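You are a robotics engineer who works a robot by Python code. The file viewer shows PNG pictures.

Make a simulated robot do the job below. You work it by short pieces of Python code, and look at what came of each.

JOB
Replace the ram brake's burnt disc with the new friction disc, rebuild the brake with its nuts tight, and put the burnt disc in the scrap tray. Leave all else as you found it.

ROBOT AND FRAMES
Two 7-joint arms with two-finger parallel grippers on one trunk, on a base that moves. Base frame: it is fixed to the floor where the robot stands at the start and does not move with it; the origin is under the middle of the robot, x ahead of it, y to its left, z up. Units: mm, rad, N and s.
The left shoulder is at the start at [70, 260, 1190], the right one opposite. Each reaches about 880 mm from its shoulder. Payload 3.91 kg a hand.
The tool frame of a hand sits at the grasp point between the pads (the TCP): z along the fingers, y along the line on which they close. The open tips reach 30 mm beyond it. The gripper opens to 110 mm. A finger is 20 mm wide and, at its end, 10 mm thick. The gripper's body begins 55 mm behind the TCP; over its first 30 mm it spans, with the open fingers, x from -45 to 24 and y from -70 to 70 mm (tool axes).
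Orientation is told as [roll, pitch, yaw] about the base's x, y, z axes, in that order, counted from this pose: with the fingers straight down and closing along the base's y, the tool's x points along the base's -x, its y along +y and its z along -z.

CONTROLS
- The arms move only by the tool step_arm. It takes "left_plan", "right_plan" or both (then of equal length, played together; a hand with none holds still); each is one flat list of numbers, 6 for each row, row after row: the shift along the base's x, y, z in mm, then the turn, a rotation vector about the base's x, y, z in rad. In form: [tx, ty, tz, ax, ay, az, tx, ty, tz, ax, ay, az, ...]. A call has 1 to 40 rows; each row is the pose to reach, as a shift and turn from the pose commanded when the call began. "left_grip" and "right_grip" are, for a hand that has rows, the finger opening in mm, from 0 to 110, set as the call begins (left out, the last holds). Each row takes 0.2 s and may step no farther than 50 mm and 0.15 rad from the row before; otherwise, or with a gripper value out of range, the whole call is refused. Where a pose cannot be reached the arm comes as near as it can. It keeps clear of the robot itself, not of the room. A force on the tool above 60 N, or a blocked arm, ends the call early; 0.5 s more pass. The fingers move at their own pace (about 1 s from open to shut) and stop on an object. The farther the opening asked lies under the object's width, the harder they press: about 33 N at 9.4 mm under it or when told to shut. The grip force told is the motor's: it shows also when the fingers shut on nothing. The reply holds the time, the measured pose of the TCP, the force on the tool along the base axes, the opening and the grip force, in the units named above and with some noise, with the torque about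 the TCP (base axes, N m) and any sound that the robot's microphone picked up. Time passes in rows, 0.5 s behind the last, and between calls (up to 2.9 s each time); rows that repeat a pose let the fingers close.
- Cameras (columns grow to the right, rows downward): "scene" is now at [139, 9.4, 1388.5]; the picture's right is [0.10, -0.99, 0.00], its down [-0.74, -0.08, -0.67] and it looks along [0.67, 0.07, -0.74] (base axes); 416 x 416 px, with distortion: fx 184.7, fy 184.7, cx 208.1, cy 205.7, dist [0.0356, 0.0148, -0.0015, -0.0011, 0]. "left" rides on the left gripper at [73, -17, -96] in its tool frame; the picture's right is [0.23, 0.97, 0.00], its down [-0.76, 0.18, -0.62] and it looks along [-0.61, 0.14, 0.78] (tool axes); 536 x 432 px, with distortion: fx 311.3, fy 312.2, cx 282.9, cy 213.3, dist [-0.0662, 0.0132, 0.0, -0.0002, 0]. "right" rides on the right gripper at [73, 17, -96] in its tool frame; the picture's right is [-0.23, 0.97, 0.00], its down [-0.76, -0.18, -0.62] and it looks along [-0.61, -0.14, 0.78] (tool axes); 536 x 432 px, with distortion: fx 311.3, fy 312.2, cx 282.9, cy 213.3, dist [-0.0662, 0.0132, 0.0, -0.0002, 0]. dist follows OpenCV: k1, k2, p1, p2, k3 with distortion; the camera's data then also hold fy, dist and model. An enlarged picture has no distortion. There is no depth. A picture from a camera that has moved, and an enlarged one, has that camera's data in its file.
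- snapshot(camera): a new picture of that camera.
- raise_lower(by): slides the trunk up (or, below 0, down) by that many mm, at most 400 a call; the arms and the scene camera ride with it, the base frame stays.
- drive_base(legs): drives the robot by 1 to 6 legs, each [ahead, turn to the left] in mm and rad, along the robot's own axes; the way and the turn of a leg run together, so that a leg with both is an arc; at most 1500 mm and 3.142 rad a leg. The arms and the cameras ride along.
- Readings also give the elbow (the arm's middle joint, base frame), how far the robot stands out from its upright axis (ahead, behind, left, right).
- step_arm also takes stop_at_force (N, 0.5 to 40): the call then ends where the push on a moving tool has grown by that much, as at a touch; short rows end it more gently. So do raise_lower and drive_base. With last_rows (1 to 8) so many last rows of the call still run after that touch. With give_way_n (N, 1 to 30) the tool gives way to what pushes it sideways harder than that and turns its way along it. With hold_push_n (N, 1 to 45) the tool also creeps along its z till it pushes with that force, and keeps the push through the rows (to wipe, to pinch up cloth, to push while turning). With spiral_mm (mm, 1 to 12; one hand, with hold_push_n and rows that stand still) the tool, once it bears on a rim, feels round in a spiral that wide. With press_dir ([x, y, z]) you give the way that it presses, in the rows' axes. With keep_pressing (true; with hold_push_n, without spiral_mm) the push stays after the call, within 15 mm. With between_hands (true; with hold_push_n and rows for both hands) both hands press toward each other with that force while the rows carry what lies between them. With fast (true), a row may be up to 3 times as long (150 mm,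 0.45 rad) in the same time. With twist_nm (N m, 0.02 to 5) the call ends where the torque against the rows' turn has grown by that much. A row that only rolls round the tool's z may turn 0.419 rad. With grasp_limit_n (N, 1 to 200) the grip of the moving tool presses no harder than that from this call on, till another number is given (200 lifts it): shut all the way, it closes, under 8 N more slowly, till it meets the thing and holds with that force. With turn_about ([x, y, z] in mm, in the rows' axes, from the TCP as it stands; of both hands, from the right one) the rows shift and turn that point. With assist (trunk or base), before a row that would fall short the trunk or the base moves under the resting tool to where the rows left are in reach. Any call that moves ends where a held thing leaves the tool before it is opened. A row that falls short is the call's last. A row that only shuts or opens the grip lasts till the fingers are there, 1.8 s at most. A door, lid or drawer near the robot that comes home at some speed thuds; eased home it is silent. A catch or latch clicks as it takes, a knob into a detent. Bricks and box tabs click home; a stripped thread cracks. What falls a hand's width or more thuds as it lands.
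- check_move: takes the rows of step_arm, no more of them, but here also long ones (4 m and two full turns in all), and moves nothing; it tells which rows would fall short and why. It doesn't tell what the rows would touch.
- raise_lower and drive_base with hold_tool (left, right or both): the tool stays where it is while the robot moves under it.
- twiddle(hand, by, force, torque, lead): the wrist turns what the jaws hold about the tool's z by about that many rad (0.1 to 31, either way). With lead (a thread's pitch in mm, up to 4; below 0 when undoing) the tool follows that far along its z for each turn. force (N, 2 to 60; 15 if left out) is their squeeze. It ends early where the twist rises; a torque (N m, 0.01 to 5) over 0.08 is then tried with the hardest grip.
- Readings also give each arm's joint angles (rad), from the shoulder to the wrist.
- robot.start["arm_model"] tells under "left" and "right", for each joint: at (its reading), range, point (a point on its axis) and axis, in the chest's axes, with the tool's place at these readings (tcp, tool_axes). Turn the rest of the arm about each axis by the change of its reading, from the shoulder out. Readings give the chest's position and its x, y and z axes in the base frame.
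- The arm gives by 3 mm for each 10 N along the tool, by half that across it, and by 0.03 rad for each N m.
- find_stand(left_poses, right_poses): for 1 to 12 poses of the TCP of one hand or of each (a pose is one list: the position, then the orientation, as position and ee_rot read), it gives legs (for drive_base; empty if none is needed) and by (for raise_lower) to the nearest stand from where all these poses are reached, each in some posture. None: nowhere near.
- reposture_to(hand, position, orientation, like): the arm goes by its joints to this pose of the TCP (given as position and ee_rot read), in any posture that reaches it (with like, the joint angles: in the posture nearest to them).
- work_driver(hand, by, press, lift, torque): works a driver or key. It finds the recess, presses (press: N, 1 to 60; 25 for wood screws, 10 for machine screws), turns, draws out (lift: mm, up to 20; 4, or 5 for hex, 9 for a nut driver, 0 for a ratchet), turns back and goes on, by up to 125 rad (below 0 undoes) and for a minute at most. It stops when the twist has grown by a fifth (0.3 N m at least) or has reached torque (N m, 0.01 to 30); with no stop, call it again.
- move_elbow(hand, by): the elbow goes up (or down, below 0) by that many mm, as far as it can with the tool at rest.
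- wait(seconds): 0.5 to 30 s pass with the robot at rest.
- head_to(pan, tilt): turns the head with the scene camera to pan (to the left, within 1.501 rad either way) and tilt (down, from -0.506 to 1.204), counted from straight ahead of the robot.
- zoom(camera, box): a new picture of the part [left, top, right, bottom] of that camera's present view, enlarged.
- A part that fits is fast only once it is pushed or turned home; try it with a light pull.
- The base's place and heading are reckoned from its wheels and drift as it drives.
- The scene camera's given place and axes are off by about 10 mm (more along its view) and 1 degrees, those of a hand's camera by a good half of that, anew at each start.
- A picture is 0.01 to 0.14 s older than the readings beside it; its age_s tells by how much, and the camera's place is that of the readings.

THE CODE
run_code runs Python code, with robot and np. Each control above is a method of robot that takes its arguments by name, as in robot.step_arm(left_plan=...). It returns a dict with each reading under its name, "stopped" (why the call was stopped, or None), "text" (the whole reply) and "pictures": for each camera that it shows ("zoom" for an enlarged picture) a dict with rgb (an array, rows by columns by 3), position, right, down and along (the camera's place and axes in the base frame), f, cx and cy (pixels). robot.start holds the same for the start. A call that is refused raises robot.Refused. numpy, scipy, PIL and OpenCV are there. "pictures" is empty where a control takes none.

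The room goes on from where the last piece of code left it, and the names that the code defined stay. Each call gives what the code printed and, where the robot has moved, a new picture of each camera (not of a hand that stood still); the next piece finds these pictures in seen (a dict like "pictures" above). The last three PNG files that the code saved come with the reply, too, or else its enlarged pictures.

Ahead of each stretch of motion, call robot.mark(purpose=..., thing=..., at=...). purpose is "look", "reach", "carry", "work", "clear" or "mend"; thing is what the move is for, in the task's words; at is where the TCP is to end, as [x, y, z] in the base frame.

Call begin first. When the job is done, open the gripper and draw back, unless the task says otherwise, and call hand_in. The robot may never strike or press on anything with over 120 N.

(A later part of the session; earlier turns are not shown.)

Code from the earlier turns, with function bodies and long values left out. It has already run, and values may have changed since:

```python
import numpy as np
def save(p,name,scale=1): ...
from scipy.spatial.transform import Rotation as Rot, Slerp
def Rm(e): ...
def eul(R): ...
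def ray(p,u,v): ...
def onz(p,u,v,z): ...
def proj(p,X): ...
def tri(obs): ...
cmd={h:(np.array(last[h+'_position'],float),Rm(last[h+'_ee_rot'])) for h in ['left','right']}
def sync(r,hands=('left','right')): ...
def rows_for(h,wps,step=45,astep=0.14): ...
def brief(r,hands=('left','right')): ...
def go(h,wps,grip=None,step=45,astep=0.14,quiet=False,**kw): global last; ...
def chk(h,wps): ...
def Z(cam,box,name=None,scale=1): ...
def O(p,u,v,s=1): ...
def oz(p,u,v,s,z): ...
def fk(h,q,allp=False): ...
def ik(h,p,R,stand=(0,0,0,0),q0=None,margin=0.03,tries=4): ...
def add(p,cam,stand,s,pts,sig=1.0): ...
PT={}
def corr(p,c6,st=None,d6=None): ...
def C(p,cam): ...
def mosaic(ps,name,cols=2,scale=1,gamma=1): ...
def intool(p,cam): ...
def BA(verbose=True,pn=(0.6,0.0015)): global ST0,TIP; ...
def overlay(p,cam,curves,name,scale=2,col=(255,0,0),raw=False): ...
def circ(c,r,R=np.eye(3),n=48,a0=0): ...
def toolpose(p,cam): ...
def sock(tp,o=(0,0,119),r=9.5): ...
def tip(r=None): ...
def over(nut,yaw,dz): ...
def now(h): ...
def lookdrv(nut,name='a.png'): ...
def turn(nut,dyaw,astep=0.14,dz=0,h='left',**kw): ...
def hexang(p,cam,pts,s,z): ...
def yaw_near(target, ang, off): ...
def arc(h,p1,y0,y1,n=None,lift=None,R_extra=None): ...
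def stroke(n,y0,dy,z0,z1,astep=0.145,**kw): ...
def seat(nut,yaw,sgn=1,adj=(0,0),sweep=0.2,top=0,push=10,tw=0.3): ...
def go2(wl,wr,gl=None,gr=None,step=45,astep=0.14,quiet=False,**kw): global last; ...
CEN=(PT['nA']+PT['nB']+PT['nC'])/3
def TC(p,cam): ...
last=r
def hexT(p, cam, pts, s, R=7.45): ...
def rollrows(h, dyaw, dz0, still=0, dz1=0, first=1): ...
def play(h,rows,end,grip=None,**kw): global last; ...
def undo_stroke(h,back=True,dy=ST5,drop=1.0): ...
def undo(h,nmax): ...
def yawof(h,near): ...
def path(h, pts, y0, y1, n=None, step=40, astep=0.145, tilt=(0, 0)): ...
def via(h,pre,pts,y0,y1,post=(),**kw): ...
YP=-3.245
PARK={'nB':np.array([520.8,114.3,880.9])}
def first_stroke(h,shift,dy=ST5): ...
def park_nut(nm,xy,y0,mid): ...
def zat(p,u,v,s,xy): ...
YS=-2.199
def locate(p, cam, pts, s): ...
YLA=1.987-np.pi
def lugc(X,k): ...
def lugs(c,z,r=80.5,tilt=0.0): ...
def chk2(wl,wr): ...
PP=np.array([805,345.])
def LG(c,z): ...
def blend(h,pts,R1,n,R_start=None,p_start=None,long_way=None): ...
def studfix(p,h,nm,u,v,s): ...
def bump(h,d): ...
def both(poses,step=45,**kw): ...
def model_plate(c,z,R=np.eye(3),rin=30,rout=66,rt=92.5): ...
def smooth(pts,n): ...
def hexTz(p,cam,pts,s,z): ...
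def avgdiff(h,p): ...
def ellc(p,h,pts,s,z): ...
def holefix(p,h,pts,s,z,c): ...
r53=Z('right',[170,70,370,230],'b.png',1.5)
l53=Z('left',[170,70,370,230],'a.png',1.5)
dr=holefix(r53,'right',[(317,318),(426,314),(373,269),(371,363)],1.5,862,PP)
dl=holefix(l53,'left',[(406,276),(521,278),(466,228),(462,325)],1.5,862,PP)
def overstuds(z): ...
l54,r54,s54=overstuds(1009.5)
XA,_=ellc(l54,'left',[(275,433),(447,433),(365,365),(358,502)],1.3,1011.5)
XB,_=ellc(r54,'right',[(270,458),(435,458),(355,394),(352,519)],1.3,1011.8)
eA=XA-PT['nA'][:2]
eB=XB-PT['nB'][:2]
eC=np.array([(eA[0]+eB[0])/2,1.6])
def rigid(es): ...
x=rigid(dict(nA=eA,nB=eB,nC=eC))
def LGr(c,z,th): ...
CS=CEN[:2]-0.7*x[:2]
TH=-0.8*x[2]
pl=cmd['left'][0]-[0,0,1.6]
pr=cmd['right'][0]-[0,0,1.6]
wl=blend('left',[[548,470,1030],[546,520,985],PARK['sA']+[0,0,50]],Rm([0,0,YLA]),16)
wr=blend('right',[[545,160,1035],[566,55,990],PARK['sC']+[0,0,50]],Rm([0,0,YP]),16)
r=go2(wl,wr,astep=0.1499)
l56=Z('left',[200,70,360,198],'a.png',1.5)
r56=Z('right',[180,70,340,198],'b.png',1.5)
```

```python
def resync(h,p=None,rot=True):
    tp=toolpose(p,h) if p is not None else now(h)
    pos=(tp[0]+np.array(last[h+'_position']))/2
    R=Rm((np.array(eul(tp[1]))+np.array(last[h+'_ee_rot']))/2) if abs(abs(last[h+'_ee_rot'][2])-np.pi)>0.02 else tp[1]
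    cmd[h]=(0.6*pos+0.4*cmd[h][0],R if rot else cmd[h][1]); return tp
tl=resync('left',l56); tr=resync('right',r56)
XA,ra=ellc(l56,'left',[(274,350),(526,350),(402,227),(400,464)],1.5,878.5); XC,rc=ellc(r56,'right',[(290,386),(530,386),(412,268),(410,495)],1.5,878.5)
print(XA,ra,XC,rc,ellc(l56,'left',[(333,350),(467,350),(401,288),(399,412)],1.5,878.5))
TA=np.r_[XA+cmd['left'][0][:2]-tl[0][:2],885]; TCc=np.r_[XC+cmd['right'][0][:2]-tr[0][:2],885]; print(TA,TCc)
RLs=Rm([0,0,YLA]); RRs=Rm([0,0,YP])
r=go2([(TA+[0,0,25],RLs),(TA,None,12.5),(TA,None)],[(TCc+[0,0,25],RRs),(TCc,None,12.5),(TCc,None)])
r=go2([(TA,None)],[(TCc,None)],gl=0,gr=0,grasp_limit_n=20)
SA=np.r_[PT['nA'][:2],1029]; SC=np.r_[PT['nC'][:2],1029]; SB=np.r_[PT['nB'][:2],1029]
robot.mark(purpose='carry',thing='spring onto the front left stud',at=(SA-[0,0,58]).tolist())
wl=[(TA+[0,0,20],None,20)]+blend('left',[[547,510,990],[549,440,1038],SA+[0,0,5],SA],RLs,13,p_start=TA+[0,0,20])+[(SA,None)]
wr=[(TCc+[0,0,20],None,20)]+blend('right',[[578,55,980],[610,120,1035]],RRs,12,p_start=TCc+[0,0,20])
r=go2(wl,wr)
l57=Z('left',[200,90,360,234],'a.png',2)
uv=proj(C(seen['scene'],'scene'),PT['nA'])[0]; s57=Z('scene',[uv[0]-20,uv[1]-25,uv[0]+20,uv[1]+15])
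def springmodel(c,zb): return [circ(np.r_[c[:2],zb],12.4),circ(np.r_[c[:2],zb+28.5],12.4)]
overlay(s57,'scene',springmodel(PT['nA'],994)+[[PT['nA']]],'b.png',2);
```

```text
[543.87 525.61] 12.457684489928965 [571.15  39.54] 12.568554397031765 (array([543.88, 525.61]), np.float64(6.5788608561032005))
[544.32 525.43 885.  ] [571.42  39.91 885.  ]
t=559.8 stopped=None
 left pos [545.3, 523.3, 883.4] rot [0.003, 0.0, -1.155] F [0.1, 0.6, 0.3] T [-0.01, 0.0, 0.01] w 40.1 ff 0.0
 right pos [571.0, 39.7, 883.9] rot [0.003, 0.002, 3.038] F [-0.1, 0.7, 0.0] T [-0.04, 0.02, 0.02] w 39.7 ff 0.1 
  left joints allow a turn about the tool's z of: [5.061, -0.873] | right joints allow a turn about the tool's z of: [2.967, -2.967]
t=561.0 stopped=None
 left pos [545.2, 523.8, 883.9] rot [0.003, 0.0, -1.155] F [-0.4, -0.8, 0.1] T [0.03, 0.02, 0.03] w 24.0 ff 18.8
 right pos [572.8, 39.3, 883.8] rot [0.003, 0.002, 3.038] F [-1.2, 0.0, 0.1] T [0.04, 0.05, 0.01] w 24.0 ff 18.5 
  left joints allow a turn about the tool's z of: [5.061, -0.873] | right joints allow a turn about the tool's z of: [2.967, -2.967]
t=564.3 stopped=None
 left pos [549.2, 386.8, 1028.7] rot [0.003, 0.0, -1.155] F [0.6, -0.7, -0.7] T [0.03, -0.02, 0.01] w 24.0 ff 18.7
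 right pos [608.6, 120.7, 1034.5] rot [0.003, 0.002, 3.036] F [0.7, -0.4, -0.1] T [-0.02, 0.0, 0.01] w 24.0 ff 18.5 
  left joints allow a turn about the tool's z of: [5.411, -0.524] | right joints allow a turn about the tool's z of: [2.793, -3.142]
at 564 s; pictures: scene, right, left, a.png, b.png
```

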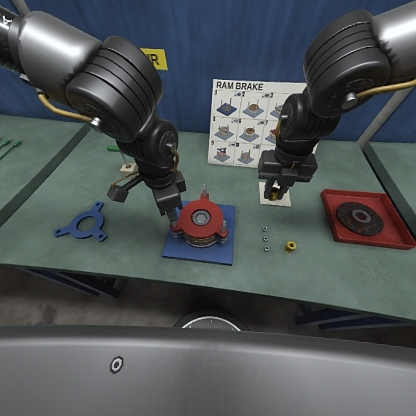

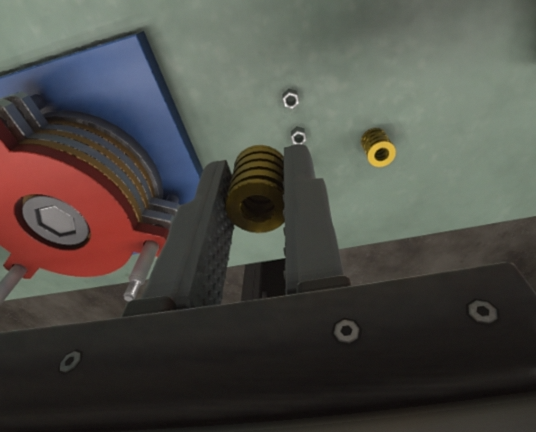

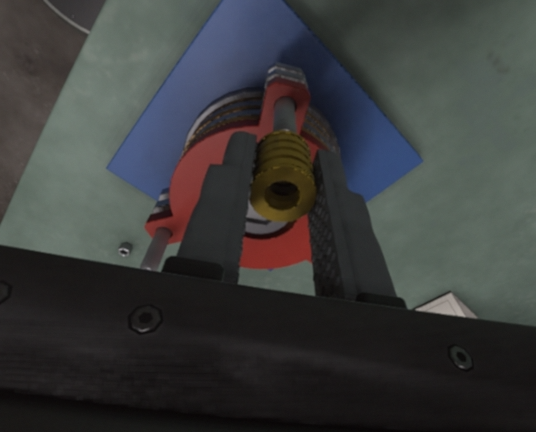

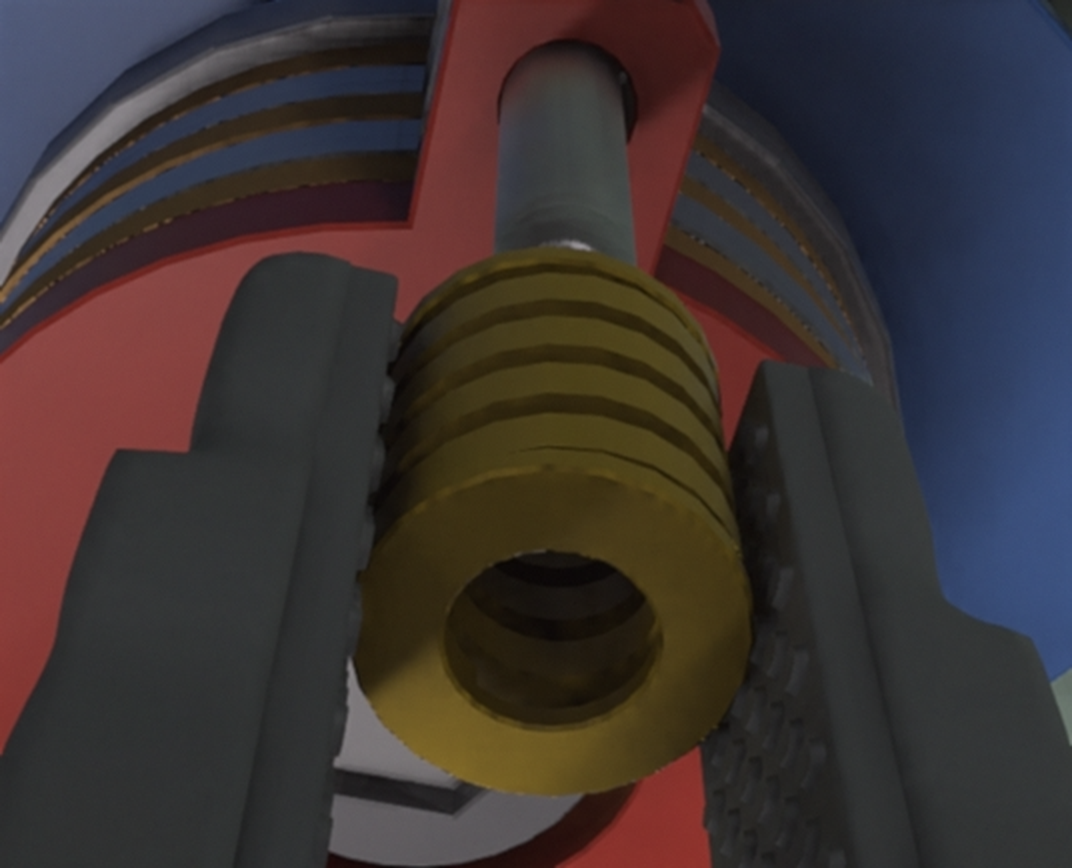

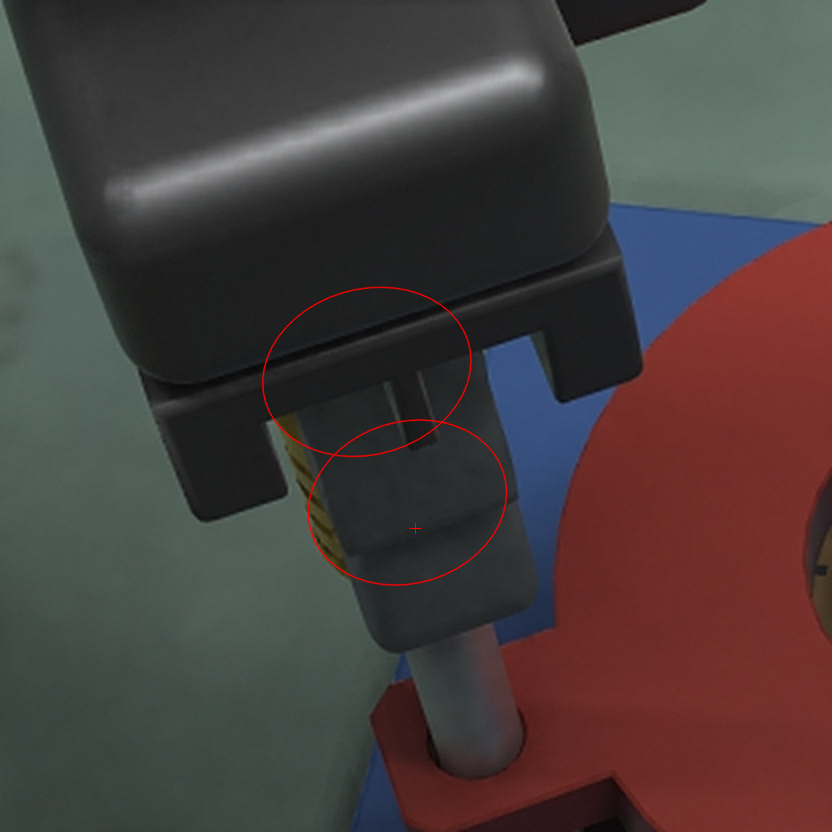

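```python
def circT(p,h,pts,s,z):
    P=np.array([oz(TC(p,h),u,v,s,z) for u,v in pts])[:,:2]
    A=np.c_[2*P,np.ones(len(P))]; x=np.linalg.lstsq(A,(P**2).sum(1),rcond=None)[0]; return x[:2],np.sqrt(x[2]+x[:2]@x[:2])
sp=circT(l57,'left',[(355,635),(752,630),(560,466),(548,796)],2,5.6); sb=circT(l57,'left',[(498,100),(637,102),(567,40)],2,92.7); print(sp,sb,toolpose(l57,'left')[0])
d=RLs@np.r_[sb[0]-sp[0],0]; print(d)
d=np.clip(0.6*d,-1.5,1.5); p=cmd['left'][0]+d
r=go('left',[([p[0],p[1],1024],None,3),([p[0],p[1],1002],None,3.2),([p[0],p[1],976],None,5),([p[0],p[1],965],None,2.8)],stop_at_force=5)
l58=Z('left',[200,90,360,234],'a.png',1.5)
```

```text
(array([-0.49,  0.42]), np.float64(12.38581995091068)) (array([1.21, 1.18]), np.float64(6.861572425083107)) [ 551.03  387.45 1027.93]
[0.01 1.87 0.  ]
t=568.7 stopped=stopped in row 19 (left hand): the force on the tool changed by as much as was asked; the commanded pose now lies on the row's line, as far along as the tool got
 left pos [551.9, 389.1, 969.3] rot [0.003, 0.0, -1.155] F [-0.5, -0.3, 1.1] T [-0.02, 0.03, -0.02] w 24.0 ff 19.1 
  left joints allow a turn about the tool's z of: [5.411, -0.524] | stopped in row 19 (left hand): the force on the tool changed by as much as was asked; the commanded pose now lies on the row's line, as far along as the tool got
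at 569 s; pictures: scene, left, a.png
```

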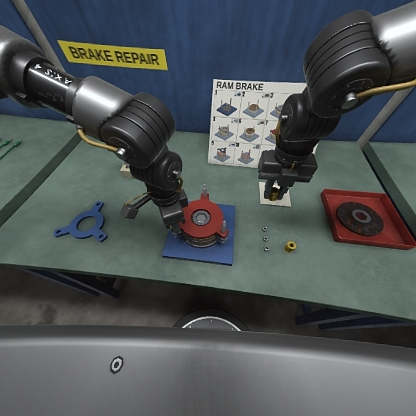

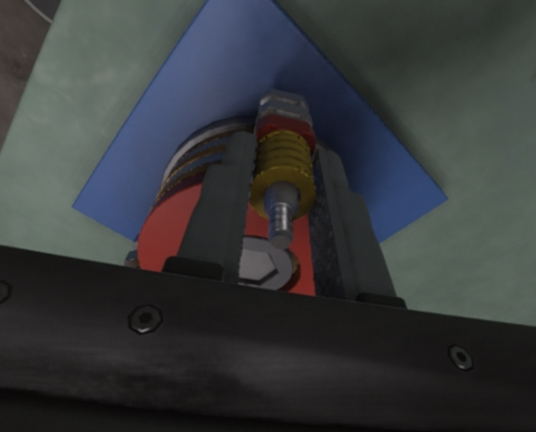

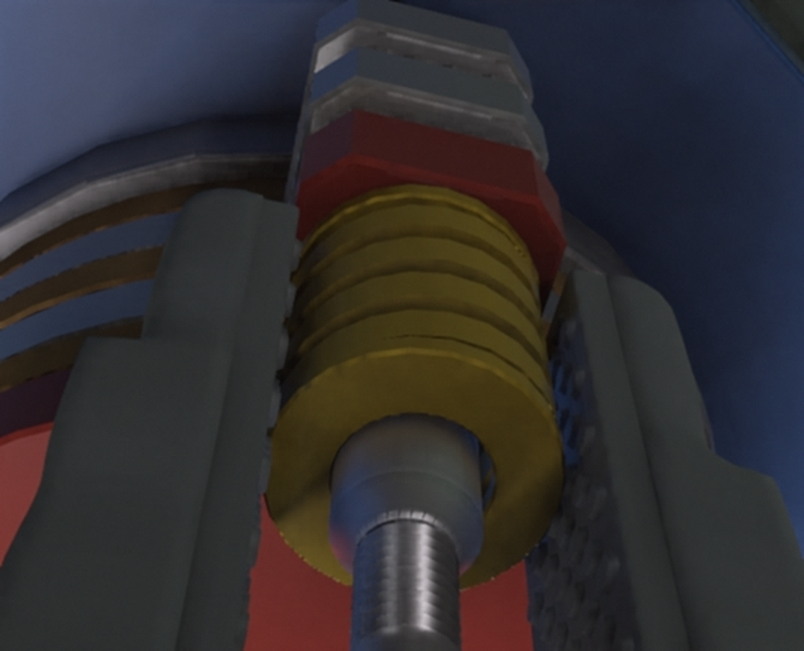

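```python
resync('left',l58,rot=False)
pl=cmd['left'][0]
robot.mark(purpose='clear',thing='front left spring',at=(pl+[0,0,65]).tolist())
r=go('left',[(pl,None),(pl,None),(pl,None),(pl+[0,0,65],None,22)],grip=40,grasp_limit_n=200)
robot.mark(purpose='carry',thing='spring onto the back stud',at=(SC-[0,0,58]).tolist())
wl=blend('left',[[570,540,1030],[596,680,985],PARK['spider']+[0,0,45]],Rm([0,0,YS]),15)
pr=cmd['right'][0]
wr=[(pr,None)]*3+blend('right',[[650,250,1040],SC+[0,0,5],SC],RRs,11)+[(SC,None)]
r=go2(wl,wr,gl=110)
r59=Z('right',[180,100,340,244],'a.png',2)
uv=proj(C(seen['scene'],'scene'),PT['nC'])[0]; s59=Z('scene',[uv[0]-20,uv[1]-25,uv[0]+20,uv[1]+15])
overlay(s59,'scene',springmodel(PT['nC'],994.5)+[[PT['nC']]],'b.png',2);
```

```text
t=570.7 stopped=None
 left pos [551.0, 389.1, 1033.0] rot [0.003, 0.0, -1.155] F [0.2, -0.2, 1.0] T [-0.01, -0.03, 0.01] w 40.3 ff 0.1 
  left joints allow a turn about the tool's z of: [5.411, -0.524]
t=574.4 stopped=None
 left pos [597.0, 699.2, 926.9] rot [0.003, -0.001, -2.193] F [-0.5, 0.4, 0.5] T [0.03, -0.02, -0.03] w 109.8 ff 0.0
 right pos [661.2, 308.4, 1027.1] rot [0.003, 0.002, 3.036] F [1.0, -0.8, -1.1] T [0.04, -0.02, -0.01] w 24.0 ff 18.3 
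  left joints allow a turn about the tool's z of: [3.316, -2.618] | right joints allow a turn about the tool's z of: [2.967, -3.491]
at 574 s; pictures: scene, right, left, a.png, b.png
```

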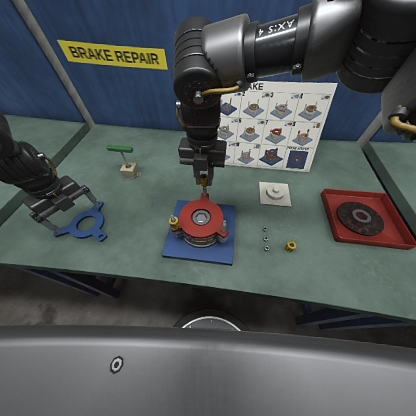

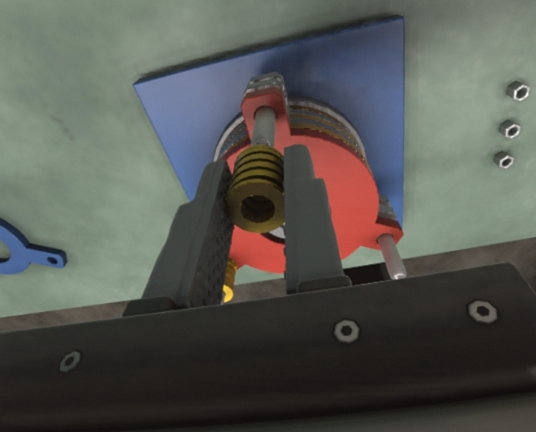

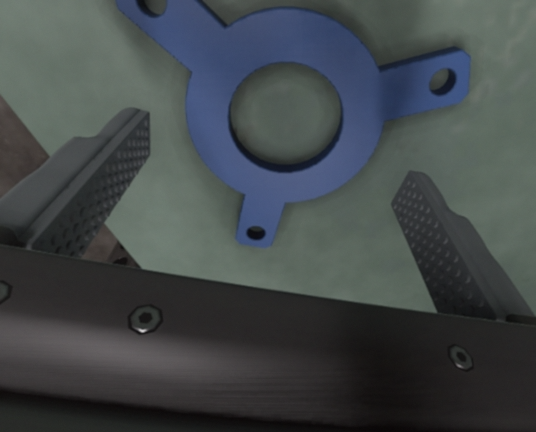

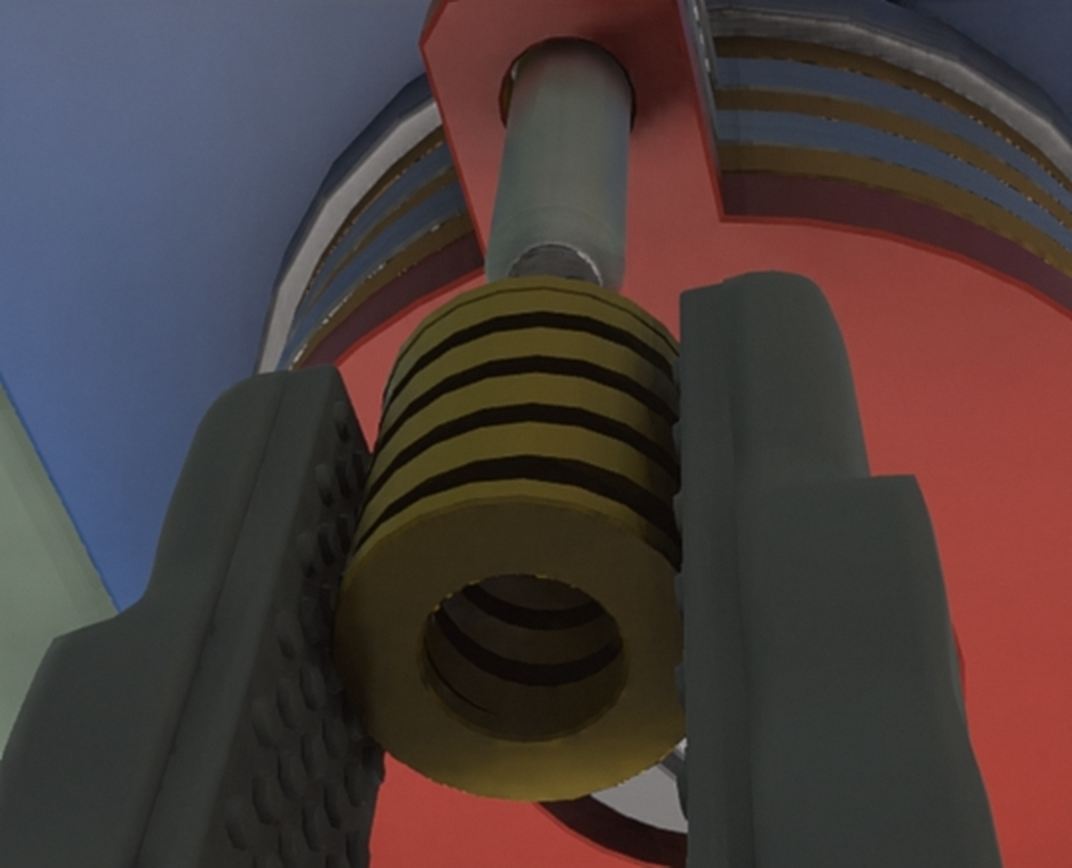

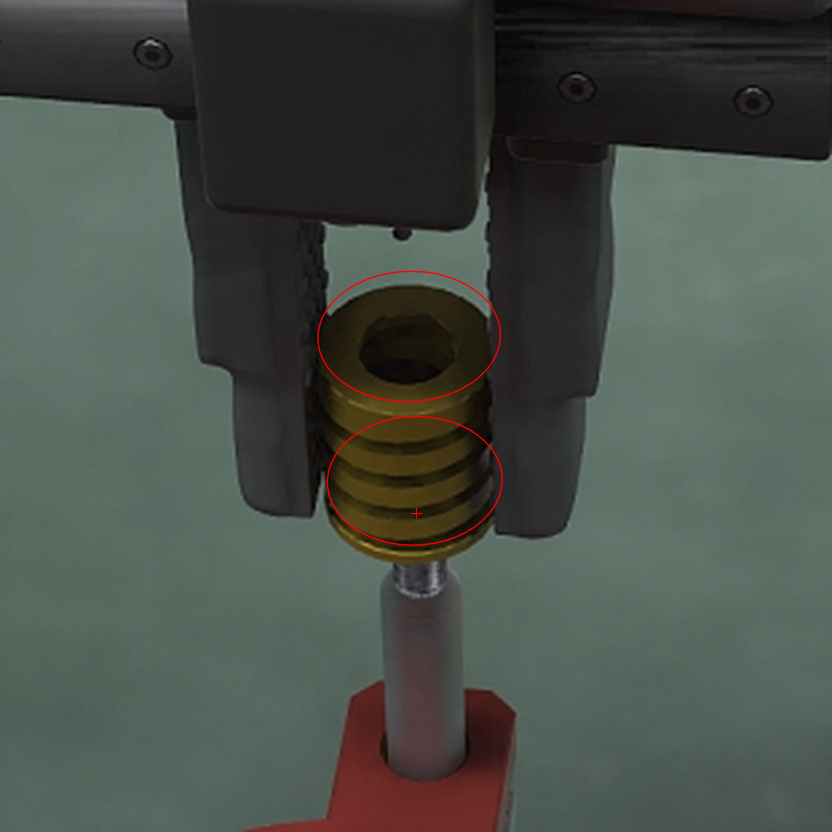

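```python
sp=circT(r59,'right',[(422,655),(627,652),(527,574),(522,742)],2,5.5); sb=circT(r59,'right',[(500,95),(636,98),(568,37)],2,91.7); print(sp,sb,toolpose(r59,'right')[0])
d=RRs@np.r_[sb[0]-sp[0],0]; print(d)
d=0.5*np.clip(d,-2.5,2.5)+0.4*np.array([1.3,-0.4,0]); p=cmd['right'][0]+d
r=go('right',[([p[0],p[1],1025],None,3),([p[0],p[1],1002],None,3.2),([p[0],p[1],976],None,5),([p[0],p[1],965],None,2.8)],stop_at_force=5)
if r['right_position'][2]<973:
    resync('right',rot=False); pr=cmd['right'][0]
    robot.mark(purpose='clear',thing='back spring',at=(pr+[0,0,65]).tolist())
    r=go('right',[(pr,None),(pr,None),(pr,None),(pr+[0,0,65],None,22)],grip=40,grasp_limit_n=200)
    robot.mark(purpose='reach',thing='last spring',at=PARK['sB'].tolist())
    r=go('right',blend('right',[[610,190,1035],[535,60,990],PARK['sB']+[0,0,50]],RRs,14))
r60=Z('right',[180,70,340,198],'a.png',1.5)
```

```text
(array([-1.59, -0.22]), np.float64(6.821867439705826)) (array([2.02, 0.04]), np.float64(6.853277966933207)) [ 661.    308.33 1025.79]
[ 3.57 -0.63  0.  ]
t=578.8 stopped=stopped in row 20 (right hand): the force on the tool changed by as much as was asked; the commanded pose now lies on the row's line, as far along as the tool got
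 right pos [663.7, 307.3, 970.5] rot [0.003, 0.002, 3.036] F [-1.0, 0.5, 0.4] T [-0.01, -0.05, 0.0] w 24.0 ff 18.5 
  right joints allow a turn about the tool's z of: [2.967, -3.491] | stopped in row 20 (right hand): the force on the tool changed by as much as was asked; the commanded pose now lies on the row's line, as far along as the tool got
t=581.5 stopped=None
 right pos [663.3, 307.2, 1034.6] rot [0.003, 0.002, 3.036] F [-0.4, -0.7, 0.0] T [0.01, -0.01, -0.01] w 40.1 ff 0.0 
  right joints allow a turn about the tool's z of: [2.967, -3.491]
t=584.9 stopped=None
 right pos [523.8, 44.1, 932.7] rot [0.003, 0.002, 3.036] F [-0.4, 0.1, 0.6] T [0.02, -0.03, 0.0] w 40.1 ff 0.0 
  right joints allow a turn about the tool's z of: [2.618, -3.316]
at 585 s; pictures: scene, right, a.png
```

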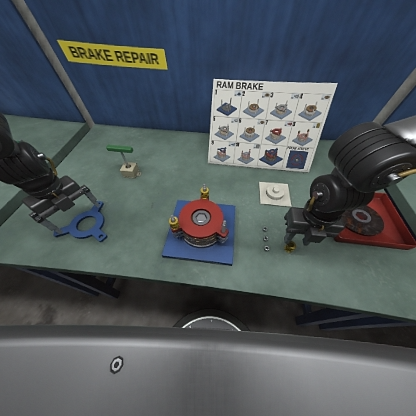

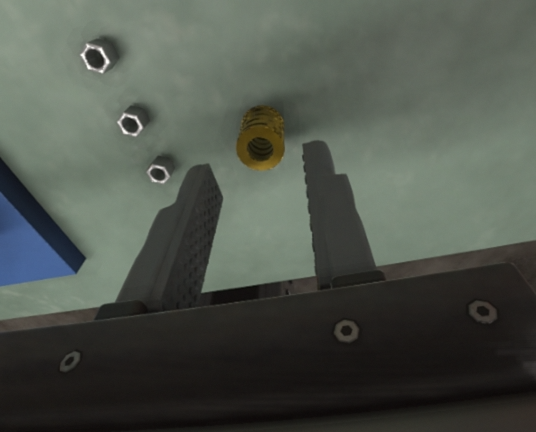

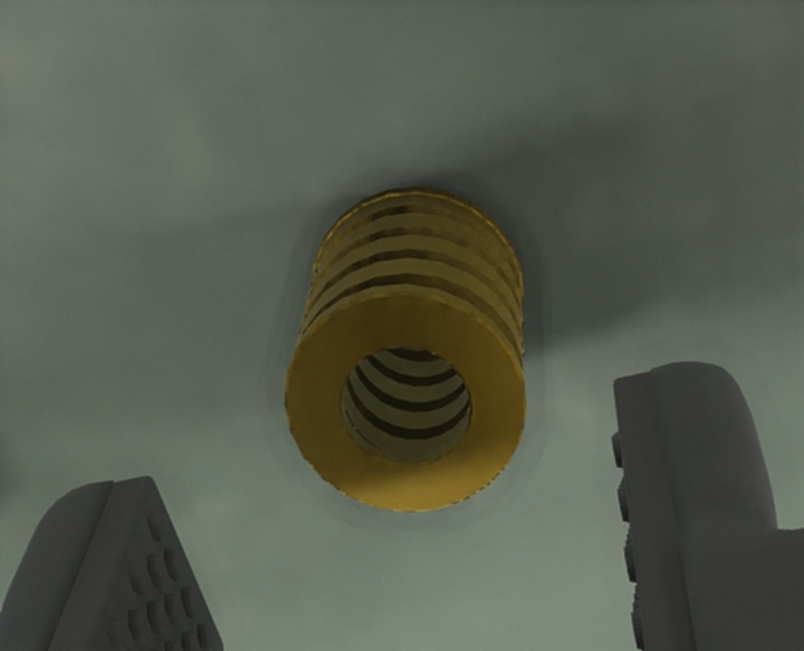

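```python
l60=Z('left',[110,0,480,260],'a.png',2)
print(ellc(r60,'right',[(285,403),(526,403),(408,287),(405,512)],1.5,878.5),ellc(r60,'right',[(341,405),(472,405),(408,347),(405,464)],1.5,878.5),toolpose(r60,'right')[0],cmd['right'][0])
```

```text
(array([524.81,  44.95]), np.float64(12.486423793472769)) (array([524.58,  44.93]), np.float64(6.656148616694192)) [524.26  43.84 931.84] [525.   44.6 934. ]
at 585 s; pictures: a.png
```

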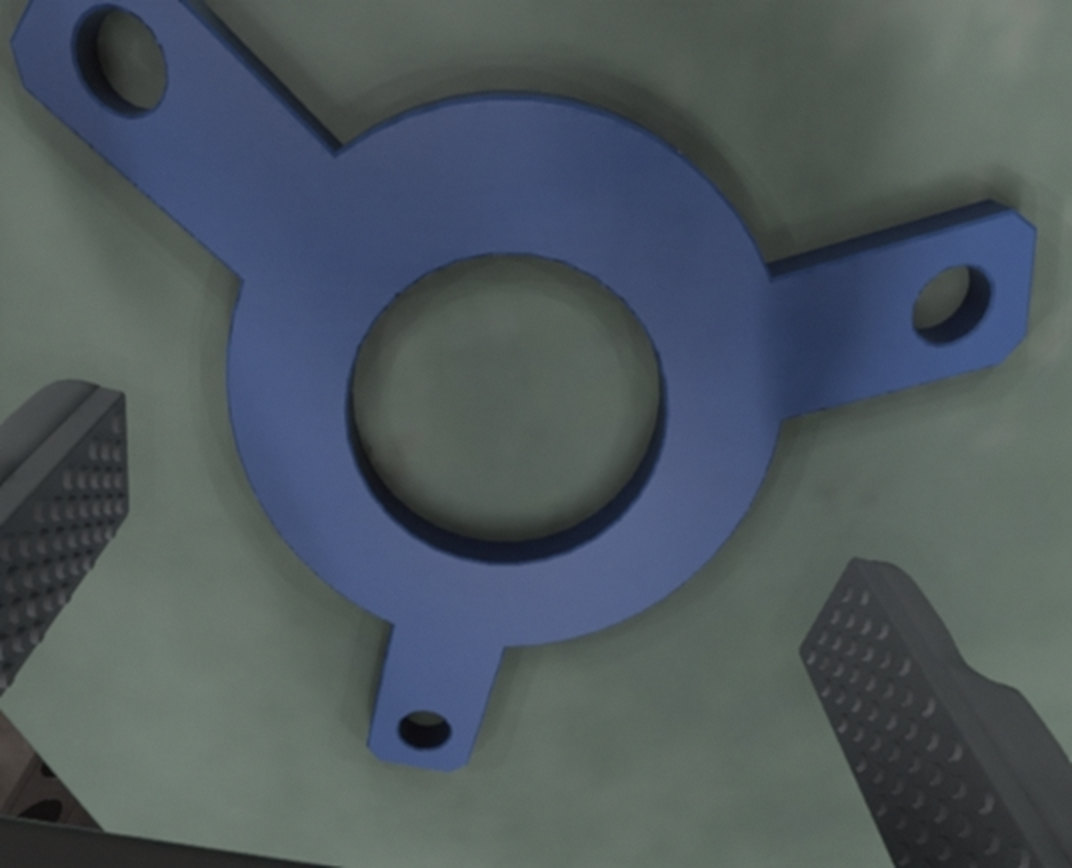

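```python
cl=C(l60,'left'); tl=toolpose(l60,'left')
HS=np.array([oz(cl,u,v,2,859.5) for u,v in [(119,61),(425,730),(952,305)]]); cS=HS.mean(0); print(HS,cS,np.linalg.norm(HS-cS,axis=1),np.arctan2((HS-cS)[:,1],(HS-cS)[:,0]),ellc(l60,'left',[(346,405),(668,405),(510,252),(505,564)],2,859.5),tl[0],eul(tl[1]))
dth=np.mean(np.arctan2((HS-cS)[:,1],(HS-cS)[:,0])-np.array([1.987,-2.199,-0.104])); print(dth)
cmd['left']=((tl[0]+np.array([597.0,699.2,926.9])+cmd['left'][0])/3,Rm([0.002,-0.001,-2.195]))
TS=np.r_[cS[:2]+cmd['left'][0][:2]-tl[0][:2],881.2]; RS=Rm([0,0,YS+dth]); print(TS)
tr=resync('right',r60); TB=np.r_[np.array([524.7,44.95])+cmd['right'][0][:2]-tr[0][:2]+[-0.8,0],885]
r=go2([(TS+[0,0,16],RS,15),(TS+[0,0,16],None)],[(TB+[0,0,25],RRs),(TB,None,12.5),(TB,None)])
r=go('right',[(TB,None)],grip=0,grasp_limit_n=20)
robot.mark(purpose='carry',thing='spring onto the front right stud',at=(SB-[0,0,58]).tolist())
wr=[(TB+[0,0,20],None,20)]+blend('right',[[526,60,990],[533,190,1040],SB+[0,0,5],SB],RRs,14,p_start=TB+[0,0,20])+[(SB,None)]
r=go2([(TS,None,2)],wr)
r61=Z('right',[180,100,340,244],'a.png',2)
uv=proj(C(seen['scene'],'scene'),PT['nB'])[0]; s61=Z('scene',[uv[0]-20,uv[1]-25,uv[0]+20,uv[1]+15])
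overlay(s61,'scene',springmodel(PT['nB'],994.5)+[[PT['nB']]],'b.png',2);
```

```text
[[567.11 772.92 859.5 ]
 [552.31 634.61 859.5 ]
 [679.28 690.61 859.5 ]] [599.57 699.38 859.5 ] [80.39 80.18 80.19] [ 1.99 -2.2  -0.11] (array([599.62, 699.22]), np.float64(30.259310342137184)) [597.16 698.23 927.67] [ 0.01  0.   -2.19]
-0.0027717318941991678
[600.46 700.36 881.2 ]
t=586.0 stopped=None
 left pos [601.0, 702.0, 897.0] rot [0.0, 0.0, -2.199] F [0.1, -0.5, -0.3] T [-0.03, 0.02, -0.05] w 109.8 ff 0.1
 right pos [524.3, 45.6, 883.6] rot [-0.005, 0.001, 3.043] F [0.1, -0.3, 0.3] T [0.0, -0.02, -0.01] w 40.1 ff 0.1 
  left joints allow a turn about the tool's z of: [3.316, -2.618] | right joints allow a turn about the tool's z of: [2.793, -3.142]
t=587.2 stopped=None
 right pos [525.5, 44.6, 884.6] rot [-0.005, 0.001, 3.042] F [-0.3, -0.5, 0.9] T [-0.01, -0.03, 0.03] w 23.5 ff 17.5 
  right joints allow a turn about the tool's z of: [2.793, -3.142]
t=590.6 stopped=None
 left pos [601.7, 701.9, 879.8] rot [0.0, 0.0, -2.199] F [-0.1, 0.5, 0.0] T [-0.02, 0.0, 0.04] w 109.8 ff 0.2
 right pos [536.6, 249.8, 1029.3] rot [-0.005, 0.001, 3.042] F [0.6, 0.0, 0.2] T [0.03, 0.02, 0.03] w 23.5 ff 17.7 
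  left joints allow a turn about the tool's z of: [3.316, -2.618] | right joints allow a turn about the tool's z of: [2.443, -3.665]
at 591 s; pictures: scene, right, left, a.png, b.png
```

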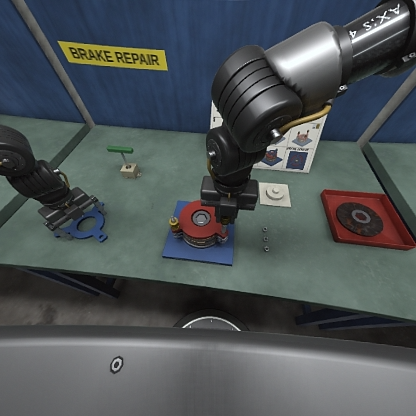

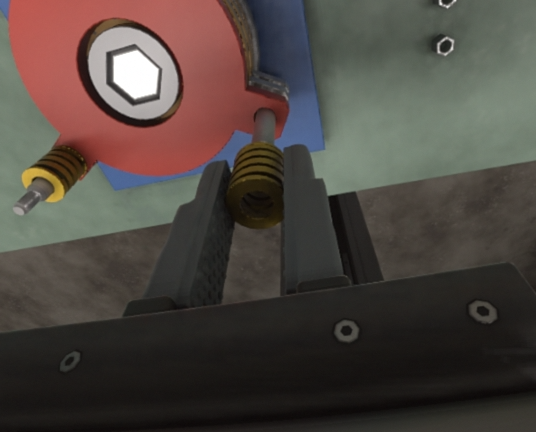

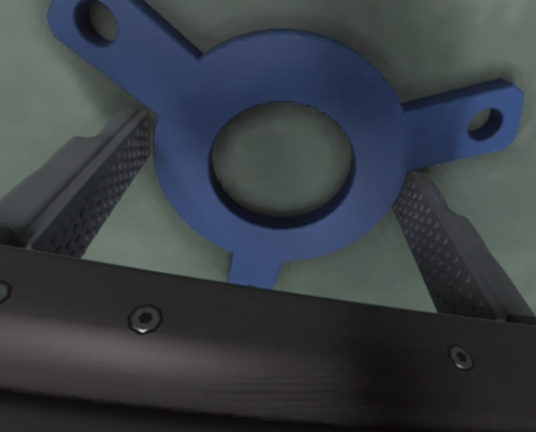

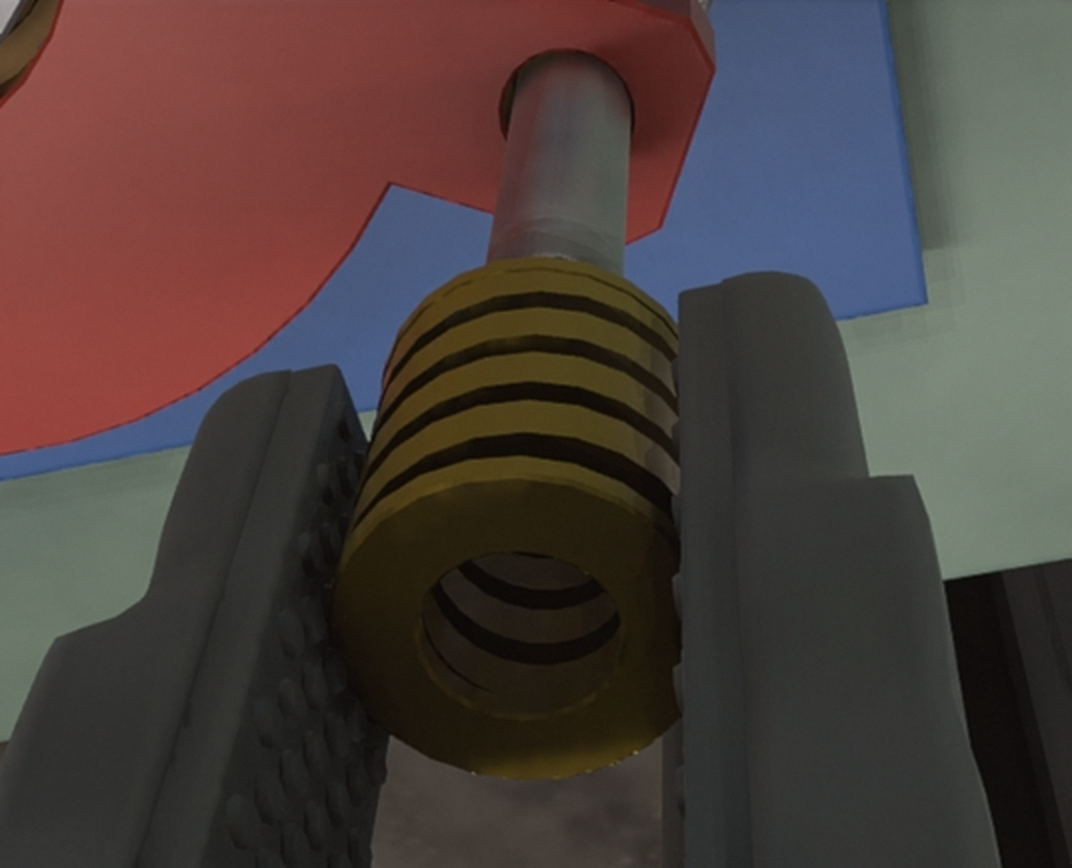

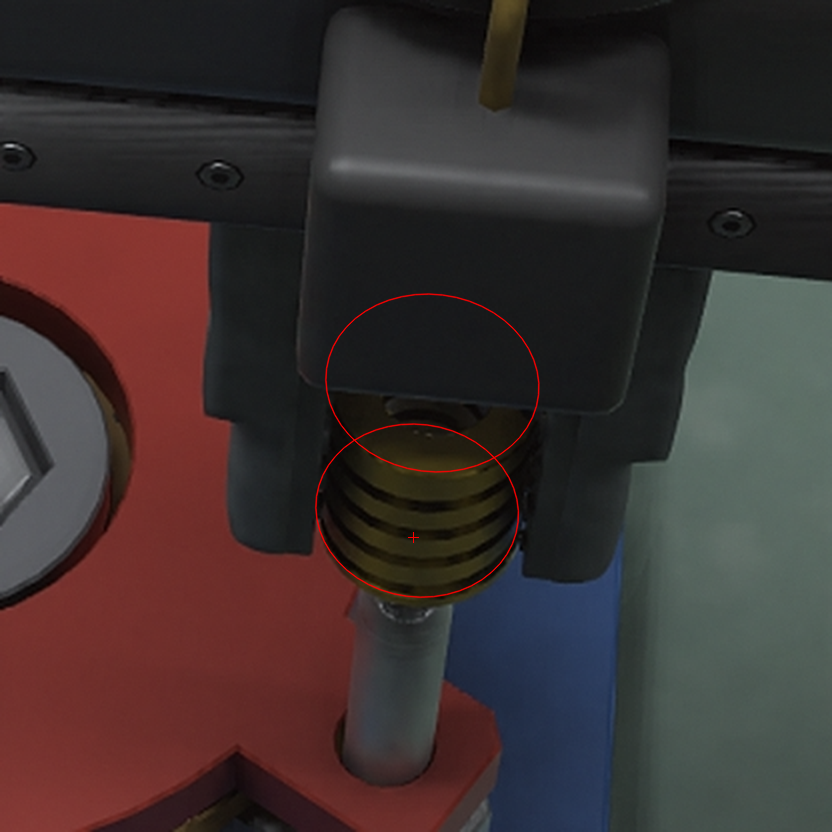

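```python
print(cmd['right'][0], eul(cmd['right'][1]))
x,y=535.6-0.0,250.4+0.2
x=536.0
robot.mark(purpose="carry",thing="spring",at=[x,y,969])
r=go('right',[([x,y,1025],None,3),([x,y,1002],None,3.2),([x,y,976],None,5),([x,y,965],None,2.8)],stop_at_force=5)
print(r['text'])
```

```text
[ 535.58  250.43 1029.  ] [0.   0.   3.04]
t=595.1 stopped=stopped in row 20 (right hand): the force on the tool changed by as much as was asked; the commanded pose now lies on the row's line, as far along as the tool got
 right pos [536.6, 251.3, 970.7] rot [-0.004, 0.001, 3.042] F [0.0, 0.0, 1.4] T [-0.01, 0.0, 0.02] w 23.5 ff 17.4 
  right joints allow a turn about the tool's z of: [2.443, -3.665] | stopped in row 20 (right hand): the force on the tool changed by as much as was asked; the commanded pose now lies on the row's line, as far along as the tool got
t: 595.1
left_position: [601.3, 702.0, 879.8]
left_ee_rot: [0.0, 0.0, -2.199]
left_force: [-0.7, 0.9, -0.3]
left_ft_torque: [0.01, -0.04, 0.03]
left_grip_width: 109.8
left_finger_force: 0.0
left_joint angles: [1.841, 1.066, -2.176, 1.995, -1.182, -0.03, 0.279]
left_elbow: [447.9, 855.4, 1235.5]
right_position: [536.6, 251.3, 970.7]
right_ee_rot: [-0.004, 0.001, 3.042]
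right_force: [0.0, 0.0, 1.4]
right_ft_torque: [-0.01, 0.0, 0.02]
right_grip_width: 23.5
right_finger_force: 17.4
right_joint angles: [1.927, 0.021, -1.845, 2.119, -1.159, 0.166, 0.585]
right_elbow: [583.8, 35.0, 1324.0]
right joints allow a turn about the tool's z of: [2.443, -3.665]
trunk travel left (down, up): [-709.0, 231.0]
robot x, y, heading: [160.4, 284.3, -0.023]
stands out: [506.0, 284.0, 660.0, 324.0]
chest position: [161.2, 282.9, 1198.0]
chest axes: [[0.9997, -0.0252, 0.0], [0.0252, 0.9997, -0.0002], [0.0, 0.0002, 1.0]]
head pan, tilt: [0.052, 0.949]
stopped in row 20 (right hand): the force on the tool changed by as much as was asked; the commanded pose now lies on the row's line, as far along as the tool got
at 595 s; pictures: scene, right
```

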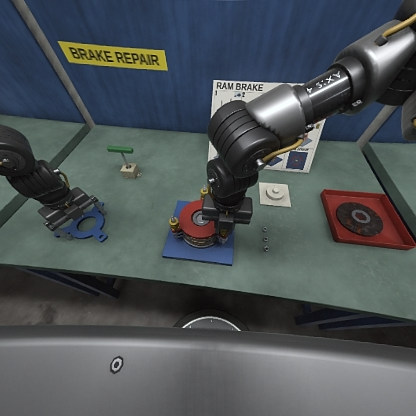

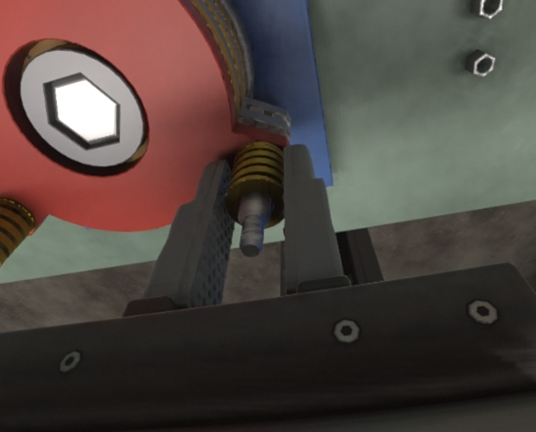

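```python
resync('right',rot=False)
print(cmd['right'][0],cmd['left'][0])
import inspect
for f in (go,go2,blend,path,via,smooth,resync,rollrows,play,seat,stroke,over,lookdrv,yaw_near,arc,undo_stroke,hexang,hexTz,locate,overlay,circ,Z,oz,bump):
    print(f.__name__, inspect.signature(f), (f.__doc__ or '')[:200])
robot.mark(purpose="reach",thing="spider",at=list(cmd['left'][0]))
pl=cmd['left'][0].copy(); pr=cmd['right'][0].copy()
r=robot.step_arm(left_plan=[0]*6*3,right_plan=[0]*6*3,left_grip=0,right_grip=40,grasp_limit_n=200)
print(r['text'])
```

```text
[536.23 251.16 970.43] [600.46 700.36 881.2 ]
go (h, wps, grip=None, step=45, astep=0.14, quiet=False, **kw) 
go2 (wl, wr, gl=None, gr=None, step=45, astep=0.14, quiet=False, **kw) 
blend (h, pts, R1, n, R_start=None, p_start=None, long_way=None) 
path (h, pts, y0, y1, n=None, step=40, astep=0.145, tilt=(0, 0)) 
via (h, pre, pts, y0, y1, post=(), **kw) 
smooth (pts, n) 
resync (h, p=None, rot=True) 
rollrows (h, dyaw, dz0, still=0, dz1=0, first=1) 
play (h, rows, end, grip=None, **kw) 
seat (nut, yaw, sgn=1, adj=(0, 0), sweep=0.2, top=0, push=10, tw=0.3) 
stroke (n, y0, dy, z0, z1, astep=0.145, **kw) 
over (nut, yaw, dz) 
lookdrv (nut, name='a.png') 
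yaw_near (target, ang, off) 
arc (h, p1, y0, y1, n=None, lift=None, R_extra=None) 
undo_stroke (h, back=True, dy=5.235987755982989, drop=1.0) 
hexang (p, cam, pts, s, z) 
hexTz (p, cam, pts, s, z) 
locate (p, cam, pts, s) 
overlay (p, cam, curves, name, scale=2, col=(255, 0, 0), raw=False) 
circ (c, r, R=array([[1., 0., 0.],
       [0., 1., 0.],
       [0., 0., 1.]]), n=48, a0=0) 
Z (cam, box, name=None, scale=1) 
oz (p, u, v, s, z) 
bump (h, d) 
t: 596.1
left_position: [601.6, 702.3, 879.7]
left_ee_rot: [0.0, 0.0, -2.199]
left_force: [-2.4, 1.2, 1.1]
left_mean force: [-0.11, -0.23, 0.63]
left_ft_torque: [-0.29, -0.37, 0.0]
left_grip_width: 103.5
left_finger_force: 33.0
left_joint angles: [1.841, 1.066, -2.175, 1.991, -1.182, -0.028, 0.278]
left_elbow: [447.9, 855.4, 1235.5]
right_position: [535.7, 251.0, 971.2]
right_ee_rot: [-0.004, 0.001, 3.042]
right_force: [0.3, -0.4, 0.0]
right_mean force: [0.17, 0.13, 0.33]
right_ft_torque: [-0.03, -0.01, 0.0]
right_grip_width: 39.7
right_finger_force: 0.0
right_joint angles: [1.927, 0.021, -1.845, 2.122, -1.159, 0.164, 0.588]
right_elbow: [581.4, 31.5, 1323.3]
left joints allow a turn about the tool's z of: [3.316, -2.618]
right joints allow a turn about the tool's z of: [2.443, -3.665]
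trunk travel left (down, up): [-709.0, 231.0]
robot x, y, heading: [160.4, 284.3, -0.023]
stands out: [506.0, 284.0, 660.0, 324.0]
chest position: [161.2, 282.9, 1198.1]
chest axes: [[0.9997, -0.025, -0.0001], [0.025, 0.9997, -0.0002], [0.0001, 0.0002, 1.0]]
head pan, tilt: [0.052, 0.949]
at 596 s; pictures: scene, right, left
```

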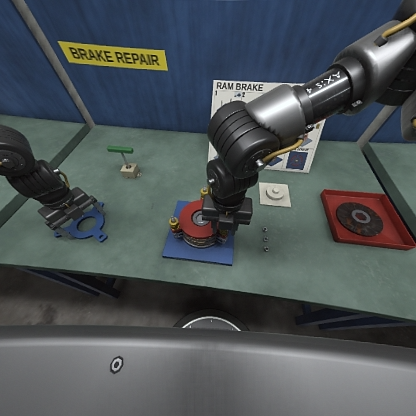

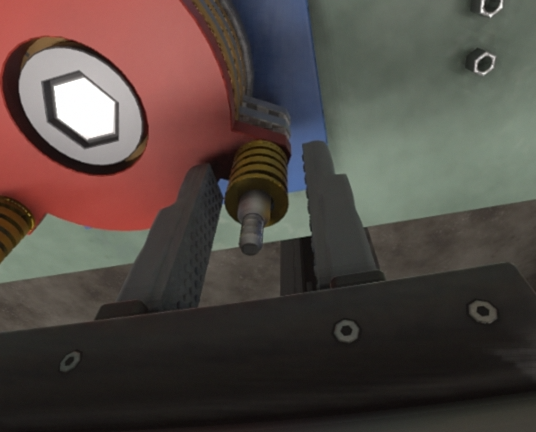

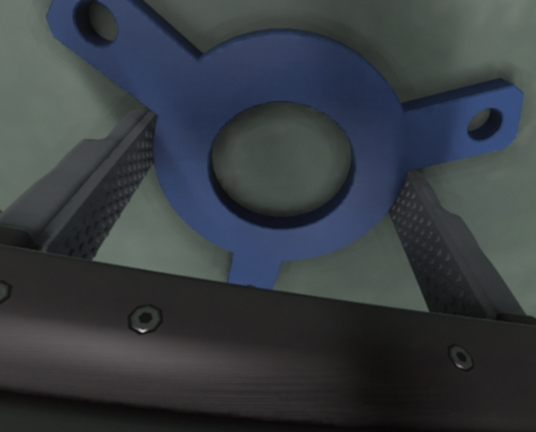

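```python
pl=cmd['left'][0].copy(); pr=cmd['right'][0].copy()
n=18
L=smooth([pl,pl+[0,0,40],[598,640,1000],[590,480,1045],[584,360,1042],[582.7,315.25,1034]],n)
R_=smooth([pr,pr+[0,0,35],pr+[0,-3,66],[531,205,1040],[524,135,990],[520.8,114.3,945],[520.8,114.3,915]],n)
print(np.round(np.c_[np.array(L),np.array(R_)],0))
print(PARK)
```

```text
[[ 600.  700.  894.  536.  251.  977.]
 [ 600.  700.  911.  536.  251.  987.]
 [ 600.  699.  931.  536.  251. 1000.]
 [ 600.  689.  954.  536.  251. 1016.]
 [ 599.  668.  978.  536.  249. 1034.]
 [ 598.  644.  998.  535.  241. 1038.]
 [ 597.  618. 1011.  533.  218. 1040.]
 [ 595.  586. 1024.  530.  198. 1039.]
 [ 594.  552. 1035.  528.  179. 1032.]
 [ 592.  516. 1042.  527.  162. 1019.]
 [ 590.  481. 1045.  525.  146. 1004.]
 [ 588.  449. 1045.  524.  134.  989.]
 [ 587.  418. 1044.  522.  124.  974.]
 [ 585.  390. 1043.  521.  117.  959.]
 [ 584.  365. 1042.  521.  114.  944.]
 [ 583.  344. 1040.  521.  114.  932.]
 [ 583.  327. 1037.  521.  114.  922.]
 [ 583.  315. 1034.  521.  114.  915.]]
{'nB': array([520.8, 114.3, 880.9]), 'nC': array([589.8 , 107.31, 880.02]), 'nA': array([554.83, 111.45, 879.51]), 'spider': array([600. , 700.2, 881. ]), 'sB': array([525. ,  44.6, 884. ]), 'sA': array([545.5, 525.2, 883.8]), 'sC': array([570. ,  39.6, 885.6]), 'red': (array([805., 345.]), 850.5), 'disc': array([805. , 345. , 901.3])}
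at 596 s; pictures: none, as the robot has not moved
```

```python
robot.mark(purpose="carry",thing="spider",at=[582.7,315.25,1034])
r=go2([(np.array(p),None) for p in L],[(np.array(p),None) for p in R_],gr=26)
print(r['text'][:900])
```

```text
t=600.4 stopped=None
 left pos [583.7, 317.3, 1033.1] rot [0.0, 0.0, -2.199] F [-0.5, -0.1, -6.7] T [0.02, 0.01, -0.01] w 103.5 ff 33.0
 right pos [519.7, 112.8, 914.3] rot [-0.004, 0.001, 3.043] F [-0.7, -0.4, -1.1] T [0.02, 0.01, -0.01] w 25.8 ff 0.1 
  left joints allow a turn about the tool's z of: [4.363, -1.745] | right joints allow a turn about the tool's z of: [2.443, -3.316]
t: 600.4
left_position: [583.7, 317.3, 1033.1]
left_ee_rot: [0.0, 0.0, -2.199]
left_force: [-0.5, -0.1, -6.7]
left_ft_torque: [0.02, 0.01, -0.01]
left_grip_width: 103.5
left_finger_force: 33.0
left_joint angles: [2.087, 0.11, -1.878, 2.021, -1.124, 0.356, 1.309]
left_elbow: [570.4, 545.3, 1379.2]
right_position: [519.7, 112.8, 914.3]
right_ee_rot: [-0.004, 0.001, 3.043]
right_force: [-0.7, -0.4, -1.1]
right_ft_torque: [0.02, 0.01, -0.01]
right_grip_width: 25.8
right_finger_force: 0.1
right_joint angles: [1.784, 0.368, -1.955, 2.381, -1.213, -0.082, 0.461]
right_elbow: [575.2, -97.7, 1264.9]
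left joints allow a turn about the tool's z of: [4.363, -1.745]
right joints allow a turn about the tool's z of: [2.443, -3.316]
trunk travel left (down, up): [-709.0, 231.0]
robot x, y, heading: [160.4, 284.3, -0.023]
stands out: [496.0, 284.0, 347.0, 447.0]
chest position: [161.8, 283.0, 1198.6]
che
at 600 s; pictures: scene, right, left
```

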